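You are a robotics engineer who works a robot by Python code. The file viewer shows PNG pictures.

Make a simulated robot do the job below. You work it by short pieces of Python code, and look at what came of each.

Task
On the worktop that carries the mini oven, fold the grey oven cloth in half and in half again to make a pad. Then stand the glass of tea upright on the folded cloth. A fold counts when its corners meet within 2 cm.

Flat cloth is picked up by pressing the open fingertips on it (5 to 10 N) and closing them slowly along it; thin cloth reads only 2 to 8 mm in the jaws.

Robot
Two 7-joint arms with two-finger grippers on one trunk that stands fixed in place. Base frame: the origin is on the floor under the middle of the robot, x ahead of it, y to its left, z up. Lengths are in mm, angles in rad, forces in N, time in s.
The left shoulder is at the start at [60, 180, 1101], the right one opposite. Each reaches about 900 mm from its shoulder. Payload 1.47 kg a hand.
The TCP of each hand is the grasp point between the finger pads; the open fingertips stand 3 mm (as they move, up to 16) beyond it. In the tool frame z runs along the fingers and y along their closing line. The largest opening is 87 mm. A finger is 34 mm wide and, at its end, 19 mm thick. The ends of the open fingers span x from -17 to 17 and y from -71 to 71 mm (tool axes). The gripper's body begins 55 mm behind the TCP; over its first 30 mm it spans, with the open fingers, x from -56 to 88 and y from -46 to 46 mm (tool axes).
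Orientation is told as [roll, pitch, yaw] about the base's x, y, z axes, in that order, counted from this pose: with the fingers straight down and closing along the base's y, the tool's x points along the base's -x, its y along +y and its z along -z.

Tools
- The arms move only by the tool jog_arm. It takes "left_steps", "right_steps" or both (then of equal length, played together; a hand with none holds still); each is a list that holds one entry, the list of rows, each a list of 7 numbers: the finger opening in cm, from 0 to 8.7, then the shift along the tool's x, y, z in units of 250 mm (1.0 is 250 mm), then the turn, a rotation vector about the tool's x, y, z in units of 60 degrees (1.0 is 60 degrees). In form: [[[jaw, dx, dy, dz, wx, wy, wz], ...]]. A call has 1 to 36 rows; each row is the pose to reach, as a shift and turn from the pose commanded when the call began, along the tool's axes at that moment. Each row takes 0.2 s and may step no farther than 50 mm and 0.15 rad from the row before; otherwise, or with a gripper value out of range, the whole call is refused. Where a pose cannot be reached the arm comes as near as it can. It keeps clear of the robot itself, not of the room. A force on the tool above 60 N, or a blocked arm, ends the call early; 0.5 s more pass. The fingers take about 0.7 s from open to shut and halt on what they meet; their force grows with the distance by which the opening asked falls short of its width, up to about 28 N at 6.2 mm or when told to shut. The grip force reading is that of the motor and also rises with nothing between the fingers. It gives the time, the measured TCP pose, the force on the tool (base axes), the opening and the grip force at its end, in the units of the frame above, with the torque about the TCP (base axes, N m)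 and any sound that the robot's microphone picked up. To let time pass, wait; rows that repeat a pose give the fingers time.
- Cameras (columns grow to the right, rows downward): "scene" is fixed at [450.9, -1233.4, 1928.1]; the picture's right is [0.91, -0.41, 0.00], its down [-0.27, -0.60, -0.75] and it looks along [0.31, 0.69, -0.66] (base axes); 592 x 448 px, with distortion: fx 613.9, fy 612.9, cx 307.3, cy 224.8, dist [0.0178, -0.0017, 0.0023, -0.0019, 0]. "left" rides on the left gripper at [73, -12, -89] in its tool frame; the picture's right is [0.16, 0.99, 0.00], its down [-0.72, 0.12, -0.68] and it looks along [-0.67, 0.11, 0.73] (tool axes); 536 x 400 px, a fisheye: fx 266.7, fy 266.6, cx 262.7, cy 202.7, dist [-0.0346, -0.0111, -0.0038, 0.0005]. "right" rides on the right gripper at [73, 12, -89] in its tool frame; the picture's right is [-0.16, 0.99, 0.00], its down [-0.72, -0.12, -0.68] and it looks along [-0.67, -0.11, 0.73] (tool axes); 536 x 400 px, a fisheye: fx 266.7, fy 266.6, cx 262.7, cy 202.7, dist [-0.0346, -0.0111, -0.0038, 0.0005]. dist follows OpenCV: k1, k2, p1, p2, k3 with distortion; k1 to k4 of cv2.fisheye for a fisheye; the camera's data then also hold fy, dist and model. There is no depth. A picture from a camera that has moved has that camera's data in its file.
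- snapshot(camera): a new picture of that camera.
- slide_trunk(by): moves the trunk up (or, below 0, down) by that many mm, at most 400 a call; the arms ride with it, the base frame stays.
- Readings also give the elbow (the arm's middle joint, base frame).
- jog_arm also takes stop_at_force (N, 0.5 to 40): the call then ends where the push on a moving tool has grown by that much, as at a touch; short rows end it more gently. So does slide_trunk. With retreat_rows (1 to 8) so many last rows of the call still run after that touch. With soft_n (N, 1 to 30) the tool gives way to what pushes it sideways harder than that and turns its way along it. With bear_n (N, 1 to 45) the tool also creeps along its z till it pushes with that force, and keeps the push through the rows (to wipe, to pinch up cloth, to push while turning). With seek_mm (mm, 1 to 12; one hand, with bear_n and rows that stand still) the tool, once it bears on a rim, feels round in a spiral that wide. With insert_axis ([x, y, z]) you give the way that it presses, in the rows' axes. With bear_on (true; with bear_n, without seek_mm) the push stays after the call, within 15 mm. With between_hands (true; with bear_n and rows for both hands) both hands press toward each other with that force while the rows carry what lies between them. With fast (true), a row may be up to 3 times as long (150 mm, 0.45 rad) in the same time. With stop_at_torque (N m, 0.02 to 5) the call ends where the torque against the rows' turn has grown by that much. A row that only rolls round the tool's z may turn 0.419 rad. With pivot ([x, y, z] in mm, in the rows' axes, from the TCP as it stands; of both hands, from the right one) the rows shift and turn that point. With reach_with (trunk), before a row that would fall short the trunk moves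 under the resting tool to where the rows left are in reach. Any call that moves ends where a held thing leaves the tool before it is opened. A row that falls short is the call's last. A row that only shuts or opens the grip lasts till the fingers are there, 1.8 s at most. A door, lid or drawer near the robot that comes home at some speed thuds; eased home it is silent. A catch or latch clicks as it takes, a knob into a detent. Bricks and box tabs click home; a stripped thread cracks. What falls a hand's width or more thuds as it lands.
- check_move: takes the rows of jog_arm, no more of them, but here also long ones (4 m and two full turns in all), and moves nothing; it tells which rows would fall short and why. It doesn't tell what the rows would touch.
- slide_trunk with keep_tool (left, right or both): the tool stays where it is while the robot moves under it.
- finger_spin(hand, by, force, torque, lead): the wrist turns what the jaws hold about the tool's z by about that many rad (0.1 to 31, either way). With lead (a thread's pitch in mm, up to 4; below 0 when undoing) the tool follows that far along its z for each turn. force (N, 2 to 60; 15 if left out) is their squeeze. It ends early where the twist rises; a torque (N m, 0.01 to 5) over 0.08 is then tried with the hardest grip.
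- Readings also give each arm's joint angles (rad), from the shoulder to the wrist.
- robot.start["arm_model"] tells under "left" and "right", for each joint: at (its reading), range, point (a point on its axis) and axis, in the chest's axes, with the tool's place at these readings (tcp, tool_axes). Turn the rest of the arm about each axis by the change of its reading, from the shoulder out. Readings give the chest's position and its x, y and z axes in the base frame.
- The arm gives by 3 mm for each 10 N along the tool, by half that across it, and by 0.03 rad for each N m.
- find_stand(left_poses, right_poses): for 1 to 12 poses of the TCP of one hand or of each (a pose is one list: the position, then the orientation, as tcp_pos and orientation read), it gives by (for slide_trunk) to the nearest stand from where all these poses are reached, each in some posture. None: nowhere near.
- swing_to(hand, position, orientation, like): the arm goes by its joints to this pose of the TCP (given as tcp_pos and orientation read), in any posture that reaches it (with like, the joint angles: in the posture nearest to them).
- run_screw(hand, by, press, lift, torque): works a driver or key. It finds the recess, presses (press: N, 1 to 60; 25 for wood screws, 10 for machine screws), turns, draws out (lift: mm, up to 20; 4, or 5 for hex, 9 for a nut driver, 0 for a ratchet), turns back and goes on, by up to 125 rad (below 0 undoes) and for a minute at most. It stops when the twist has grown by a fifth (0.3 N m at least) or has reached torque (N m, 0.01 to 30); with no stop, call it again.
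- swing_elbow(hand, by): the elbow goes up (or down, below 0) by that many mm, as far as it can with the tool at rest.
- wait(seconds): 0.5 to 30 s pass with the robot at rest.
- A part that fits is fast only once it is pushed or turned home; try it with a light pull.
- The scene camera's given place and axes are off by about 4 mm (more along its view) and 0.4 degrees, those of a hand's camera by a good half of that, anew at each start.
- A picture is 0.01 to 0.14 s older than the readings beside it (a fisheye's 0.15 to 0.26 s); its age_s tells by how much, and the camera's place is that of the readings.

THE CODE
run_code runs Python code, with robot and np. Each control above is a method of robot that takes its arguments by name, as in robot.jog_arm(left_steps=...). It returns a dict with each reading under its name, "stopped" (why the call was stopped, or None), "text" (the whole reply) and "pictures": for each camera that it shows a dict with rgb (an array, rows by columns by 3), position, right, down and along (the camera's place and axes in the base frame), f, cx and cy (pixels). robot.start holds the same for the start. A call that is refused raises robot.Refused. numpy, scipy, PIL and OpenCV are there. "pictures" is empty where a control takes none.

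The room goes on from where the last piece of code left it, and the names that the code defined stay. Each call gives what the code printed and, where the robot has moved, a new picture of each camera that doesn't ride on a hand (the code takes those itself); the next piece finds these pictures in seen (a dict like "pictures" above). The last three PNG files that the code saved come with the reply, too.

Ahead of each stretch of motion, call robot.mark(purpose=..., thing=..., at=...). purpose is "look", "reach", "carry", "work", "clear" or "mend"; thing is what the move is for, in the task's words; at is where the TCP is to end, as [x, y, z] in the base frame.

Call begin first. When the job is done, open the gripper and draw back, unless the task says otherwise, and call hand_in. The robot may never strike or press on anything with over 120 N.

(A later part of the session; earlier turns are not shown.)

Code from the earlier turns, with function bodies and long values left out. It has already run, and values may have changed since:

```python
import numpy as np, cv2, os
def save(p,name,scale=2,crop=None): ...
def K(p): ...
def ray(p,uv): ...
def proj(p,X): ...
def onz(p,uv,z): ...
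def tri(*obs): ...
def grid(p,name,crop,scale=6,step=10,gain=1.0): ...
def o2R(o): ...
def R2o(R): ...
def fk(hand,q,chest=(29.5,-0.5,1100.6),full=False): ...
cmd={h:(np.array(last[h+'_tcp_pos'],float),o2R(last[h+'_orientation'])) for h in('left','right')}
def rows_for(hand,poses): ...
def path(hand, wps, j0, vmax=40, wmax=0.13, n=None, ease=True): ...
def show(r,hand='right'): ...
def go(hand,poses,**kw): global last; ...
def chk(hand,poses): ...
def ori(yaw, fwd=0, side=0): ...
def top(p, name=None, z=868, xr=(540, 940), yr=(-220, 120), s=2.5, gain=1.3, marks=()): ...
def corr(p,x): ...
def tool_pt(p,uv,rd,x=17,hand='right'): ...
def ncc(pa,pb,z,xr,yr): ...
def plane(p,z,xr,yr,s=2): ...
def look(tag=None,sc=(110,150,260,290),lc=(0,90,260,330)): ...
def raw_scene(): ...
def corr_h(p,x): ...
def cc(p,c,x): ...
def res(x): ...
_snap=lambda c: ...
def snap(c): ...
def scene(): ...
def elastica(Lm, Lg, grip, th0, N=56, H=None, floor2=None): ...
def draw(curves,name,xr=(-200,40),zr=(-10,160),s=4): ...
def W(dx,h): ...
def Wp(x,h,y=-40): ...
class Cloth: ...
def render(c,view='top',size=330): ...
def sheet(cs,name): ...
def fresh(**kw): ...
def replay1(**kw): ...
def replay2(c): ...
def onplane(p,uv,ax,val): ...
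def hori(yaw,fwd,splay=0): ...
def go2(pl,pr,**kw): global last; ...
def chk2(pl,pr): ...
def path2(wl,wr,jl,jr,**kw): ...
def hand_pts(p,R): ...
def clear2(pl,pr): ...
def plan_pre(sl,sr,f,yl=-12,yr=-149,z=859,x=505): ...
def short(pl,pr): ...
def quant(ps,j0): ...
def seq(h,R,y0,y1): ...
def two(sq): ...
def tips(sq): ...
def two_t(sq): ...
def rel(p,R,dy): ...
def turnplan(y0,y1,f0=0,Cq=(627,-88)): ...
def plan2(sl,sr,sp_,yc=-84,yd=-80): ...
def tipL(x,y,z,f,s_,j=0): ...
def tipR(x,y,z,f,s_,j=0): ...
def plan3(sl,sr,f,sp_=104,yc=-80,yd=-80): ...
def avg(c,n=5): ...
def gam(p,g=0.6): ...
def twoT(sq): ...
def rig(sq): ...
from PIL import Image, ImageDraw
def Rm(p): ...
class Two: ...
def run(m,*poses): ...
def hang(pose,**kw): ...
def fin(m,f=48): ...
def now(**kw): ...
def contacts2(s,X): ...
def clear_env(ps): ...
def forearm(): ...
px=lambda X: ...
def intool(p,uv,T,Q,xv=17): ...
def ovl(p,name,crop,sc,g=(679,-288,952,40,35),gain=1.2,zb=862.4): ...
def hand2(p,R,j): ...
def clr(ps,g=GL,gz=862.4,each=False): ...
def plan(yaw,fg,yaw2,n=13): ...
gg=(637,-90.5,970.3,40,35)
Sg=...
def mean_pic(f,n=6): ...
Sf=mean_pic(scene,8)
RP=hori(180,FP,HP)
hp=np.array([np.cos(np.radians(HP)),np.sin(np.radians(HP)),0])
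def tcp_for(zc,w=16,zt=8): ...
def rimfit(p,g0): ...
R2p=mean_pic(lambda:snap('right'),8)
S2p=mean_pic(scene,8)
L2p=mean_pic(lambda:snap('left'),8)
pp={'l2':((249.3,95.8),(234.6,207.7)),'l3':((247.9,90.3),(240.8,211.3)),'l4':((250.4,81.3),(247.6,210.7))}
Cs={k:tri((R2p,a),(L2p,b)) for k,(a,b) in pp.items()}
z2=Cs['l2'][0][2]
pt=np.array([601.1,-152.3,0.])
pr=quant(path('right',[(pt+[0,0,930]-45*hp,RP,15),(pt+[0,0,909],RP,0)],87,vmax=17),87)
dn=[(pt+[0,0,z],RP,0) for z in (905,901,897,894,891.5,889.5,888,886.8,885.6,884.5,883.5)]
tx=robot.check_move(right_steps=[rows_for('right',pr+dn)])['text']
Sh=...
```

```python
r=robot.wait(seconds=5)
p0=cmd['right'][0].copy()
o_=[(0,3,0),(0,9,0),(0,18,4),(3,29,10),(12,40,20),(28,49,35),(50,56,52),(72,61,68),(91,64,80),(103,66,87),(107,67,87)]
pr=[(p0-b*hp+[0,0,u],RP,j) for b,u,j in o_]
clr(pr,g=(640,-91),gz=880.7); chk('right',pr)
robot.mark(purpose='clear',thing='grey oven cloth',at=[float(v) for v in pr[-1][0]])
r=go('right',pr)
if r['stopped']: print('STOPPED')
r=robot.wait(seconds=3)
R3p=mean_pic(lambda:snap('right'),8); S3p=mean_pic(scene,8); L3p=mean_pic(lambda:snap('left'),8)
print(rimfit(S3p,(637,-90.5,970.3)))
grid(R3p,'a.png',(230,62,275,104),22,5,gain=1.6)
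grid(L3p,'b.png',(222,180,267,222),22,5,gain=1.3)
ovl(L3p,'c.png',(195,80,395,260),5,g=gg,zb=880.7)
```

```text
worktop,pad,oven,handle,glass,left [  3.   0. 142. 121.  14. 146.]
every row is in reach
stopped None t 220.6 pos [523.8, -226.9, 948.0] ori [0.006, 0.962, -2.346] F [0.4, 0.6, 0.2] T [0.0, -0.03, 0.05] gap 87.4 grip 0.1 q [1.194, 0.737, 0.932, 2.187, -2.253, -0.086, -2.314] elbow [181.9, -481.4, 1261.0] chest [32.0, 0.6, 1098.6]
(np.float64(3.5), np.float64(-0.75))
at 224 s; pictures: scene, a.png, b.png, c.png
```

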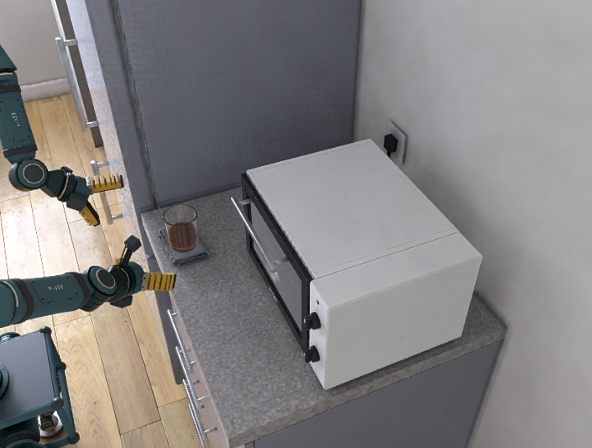

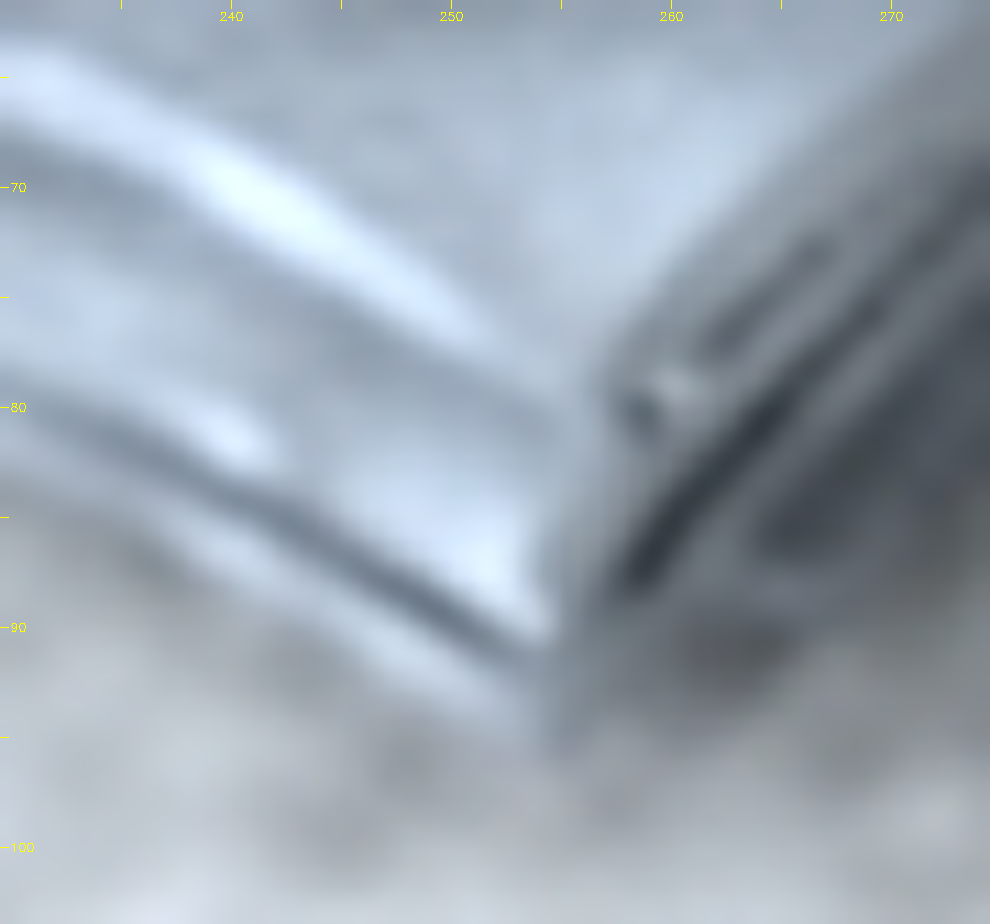

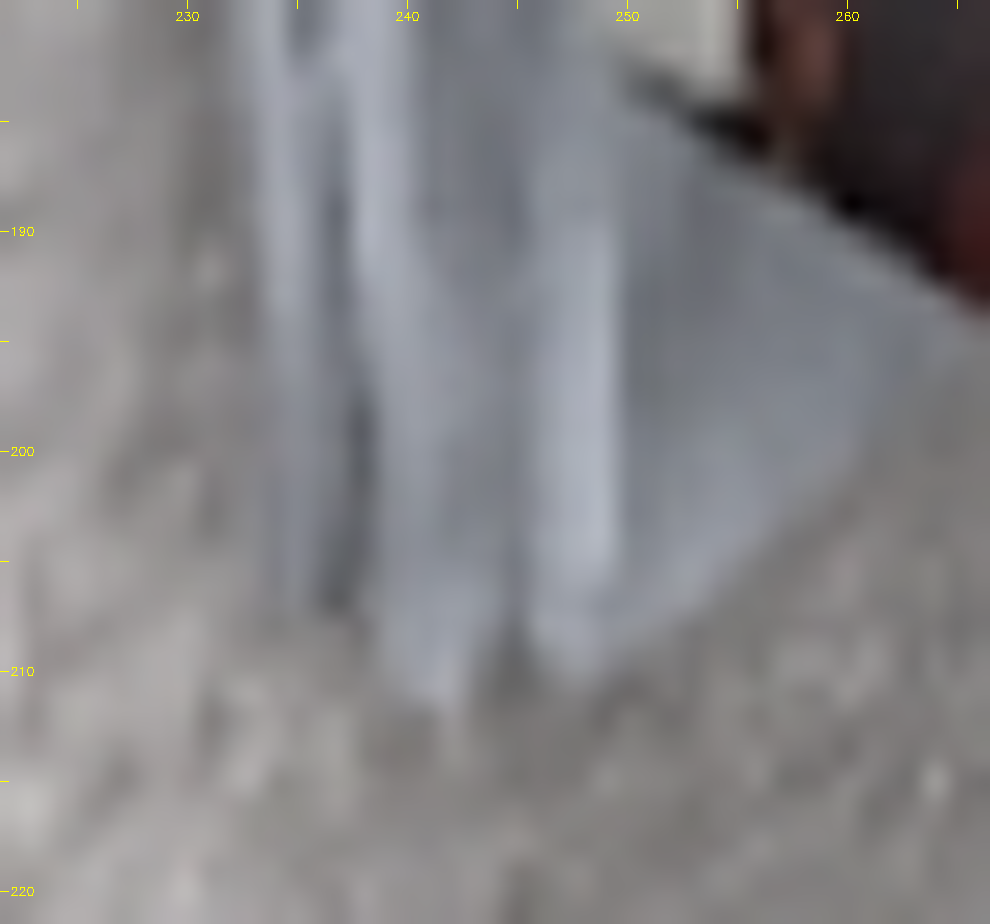

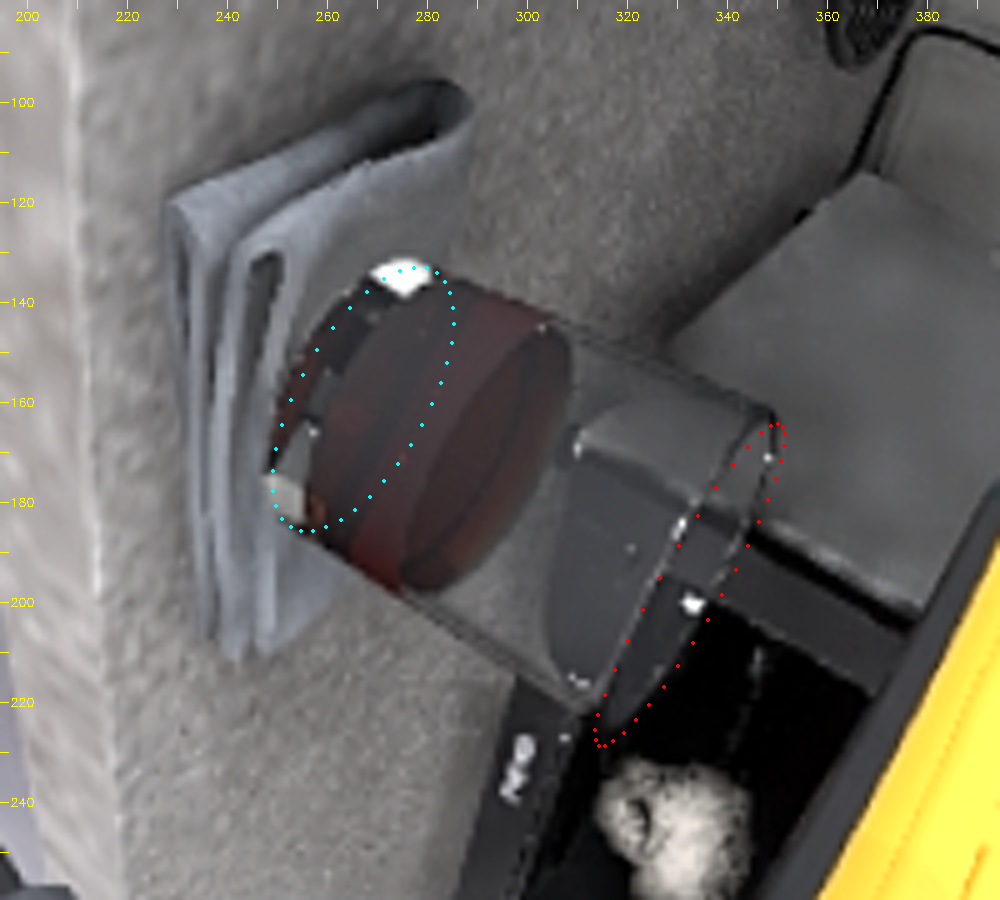

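```python
pp={'l2':((254.8,94.6),(234.5,207.7)),'l3':((254.2,88.6),(240.6,211.3)),'l4':((256.6,80.3),(247.2,210.5))}
Cs={k:tri((R3p,a),(L3p,b)) for k,(a,b) in pp.items()}; print(Cs)
for uv in ((266.5,89.5),(267.5,89),(266,90)):
  for z in (864.6,866):
    c1=onz(R3p,uv,z); print(uv,round(z,1),c1.round(1),'3d',[float(np.linalg.norm(c1-Cs[k][0]).round(1)) for k in Cs],'xy',[float(np.linalg.norm((c1-Cs[k][0])[:2]).round(1)) for k in Cs])
grid(R3p,'a.png',(165,0,335,125),6,10,gain=1.6)
grid(S3p,'b.png',(140,195,220,285),11,5,gain=1.4)
d0=np.abs(S3p['rgb'].astype(float).mean(2)/S3p['rgb'].mean()-robot.start['pictures']['scene']['rgb'].astype(float).mean(2)/robot.start['pictures']['scene']['rgb'].mean())
Image.fromarray(np.clip(d0*400,0,255).astype(np.uint8)).resize((1184,896)).save('c.png')
```

```text
{'l2': (array([ 593.1, -148.5,  868.5]), [np.float64(0.6), np.float64(0.6)]), 'l3': (array([ 593.9, -149.1,  877.8]), [np.float64(0.3), np.float64(0.3)]), 'l4': (array([ 599.5, -148.1,  883.3]), [np.float64(0.1), np.float64(0.1)])}
(266.5, 89.5) 864.6 [ 605.8 -150.7  864.6] 3d [13.4, 17.8, 19.9] xy [12.9, 12.0, 6.8]
(266.5, 89.5) 866 [ 605.1 -151.5  866. ] 3d [12.6, 16.4, 18.5] xy [12.3, 11.4, 6.5]
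(267.5, 89) 864.6 [ 606.7 -151.1  864.6] 3d [14.4, 18.5, 20.3] xy [13.9, 13.0, 7.8]
(267.5, 89) 866 [ 606.  -151.9  866. ] 3d [13.6, 17.1, 18.9] xy [13.3, 12.4, 7.5]
(266, 90) 864.6 [ 605.1 -150.7  864.6] 3d [12.8, 17.4, 19.7] xy [12.2, 11.3, 6.2]
(266, 90) 866 [ 604.4 -151.5  866. ] 3d [11.9, 16.0, 18.3] xy [11.7, 10.7, 5.9]
at 224 s; pictures: a.png, b.png, c.png
```

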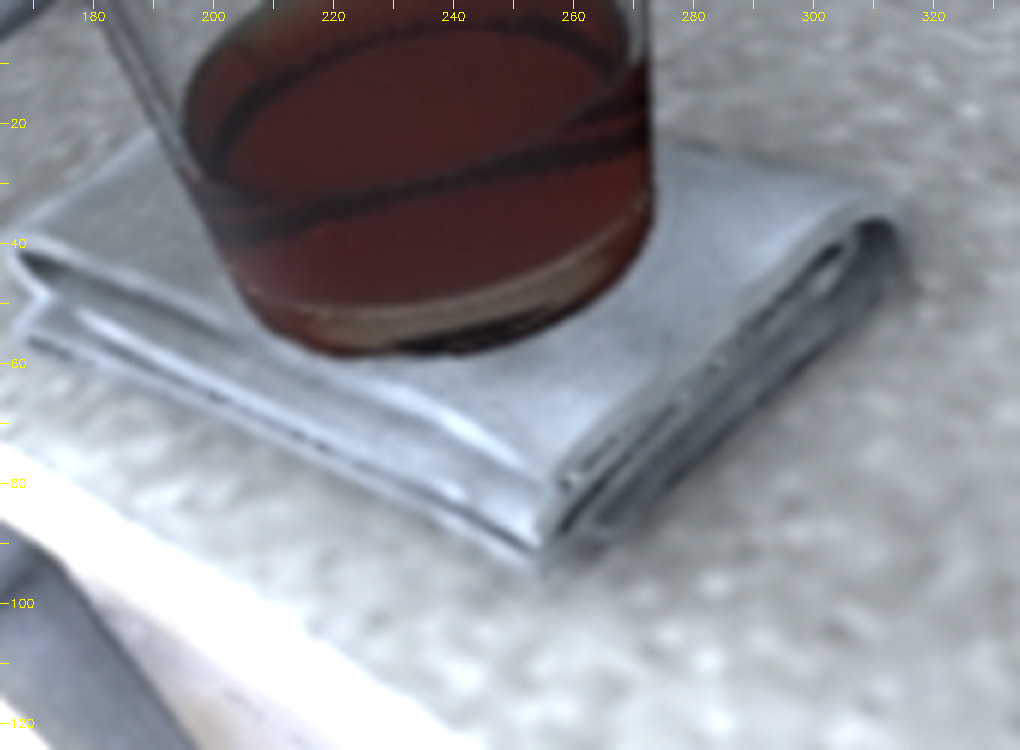

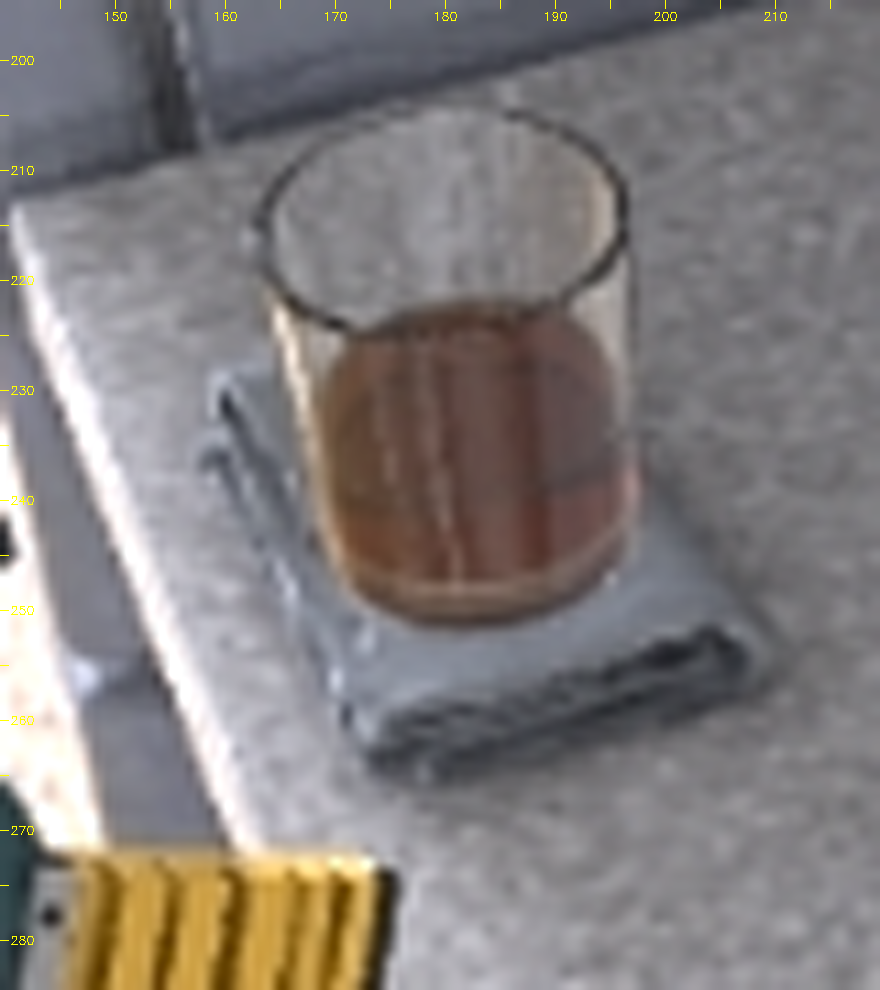

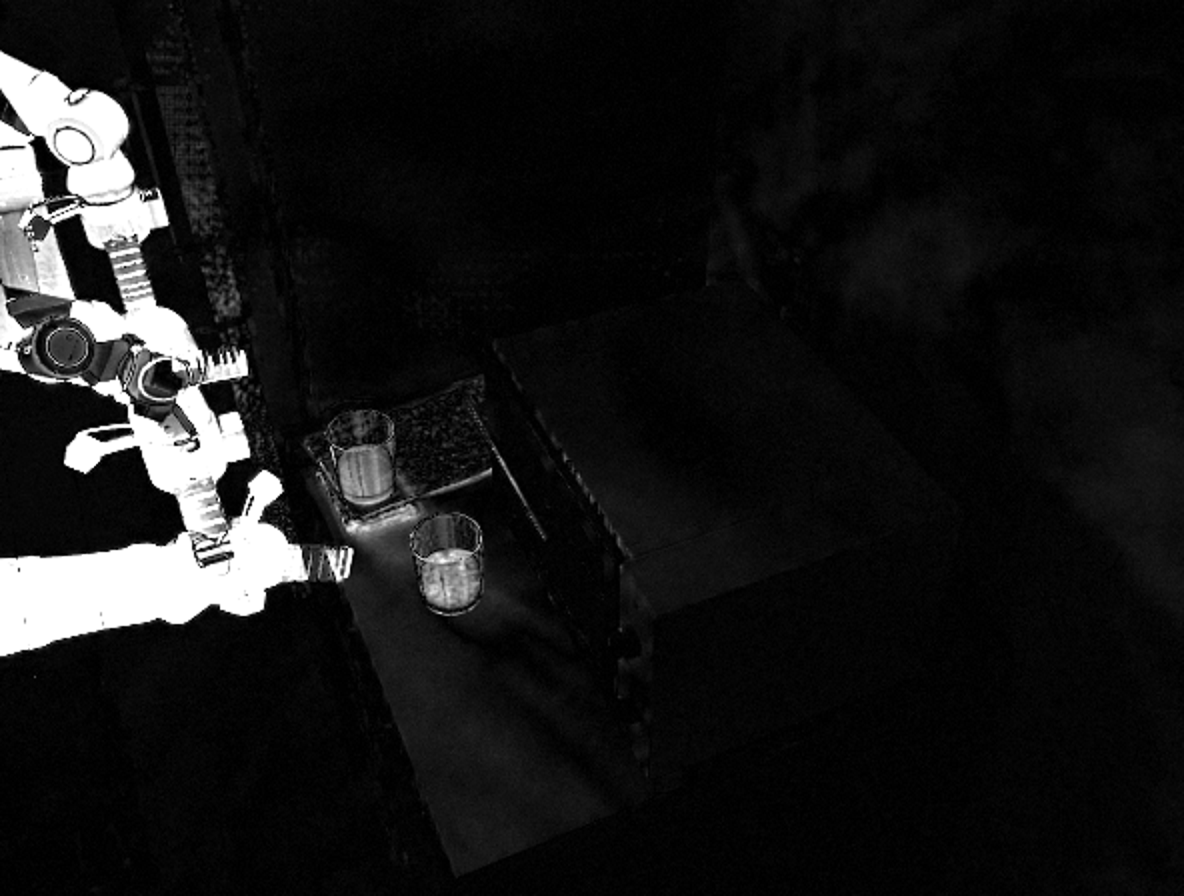

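Request:
hand_in()

```text
Handed in.
```

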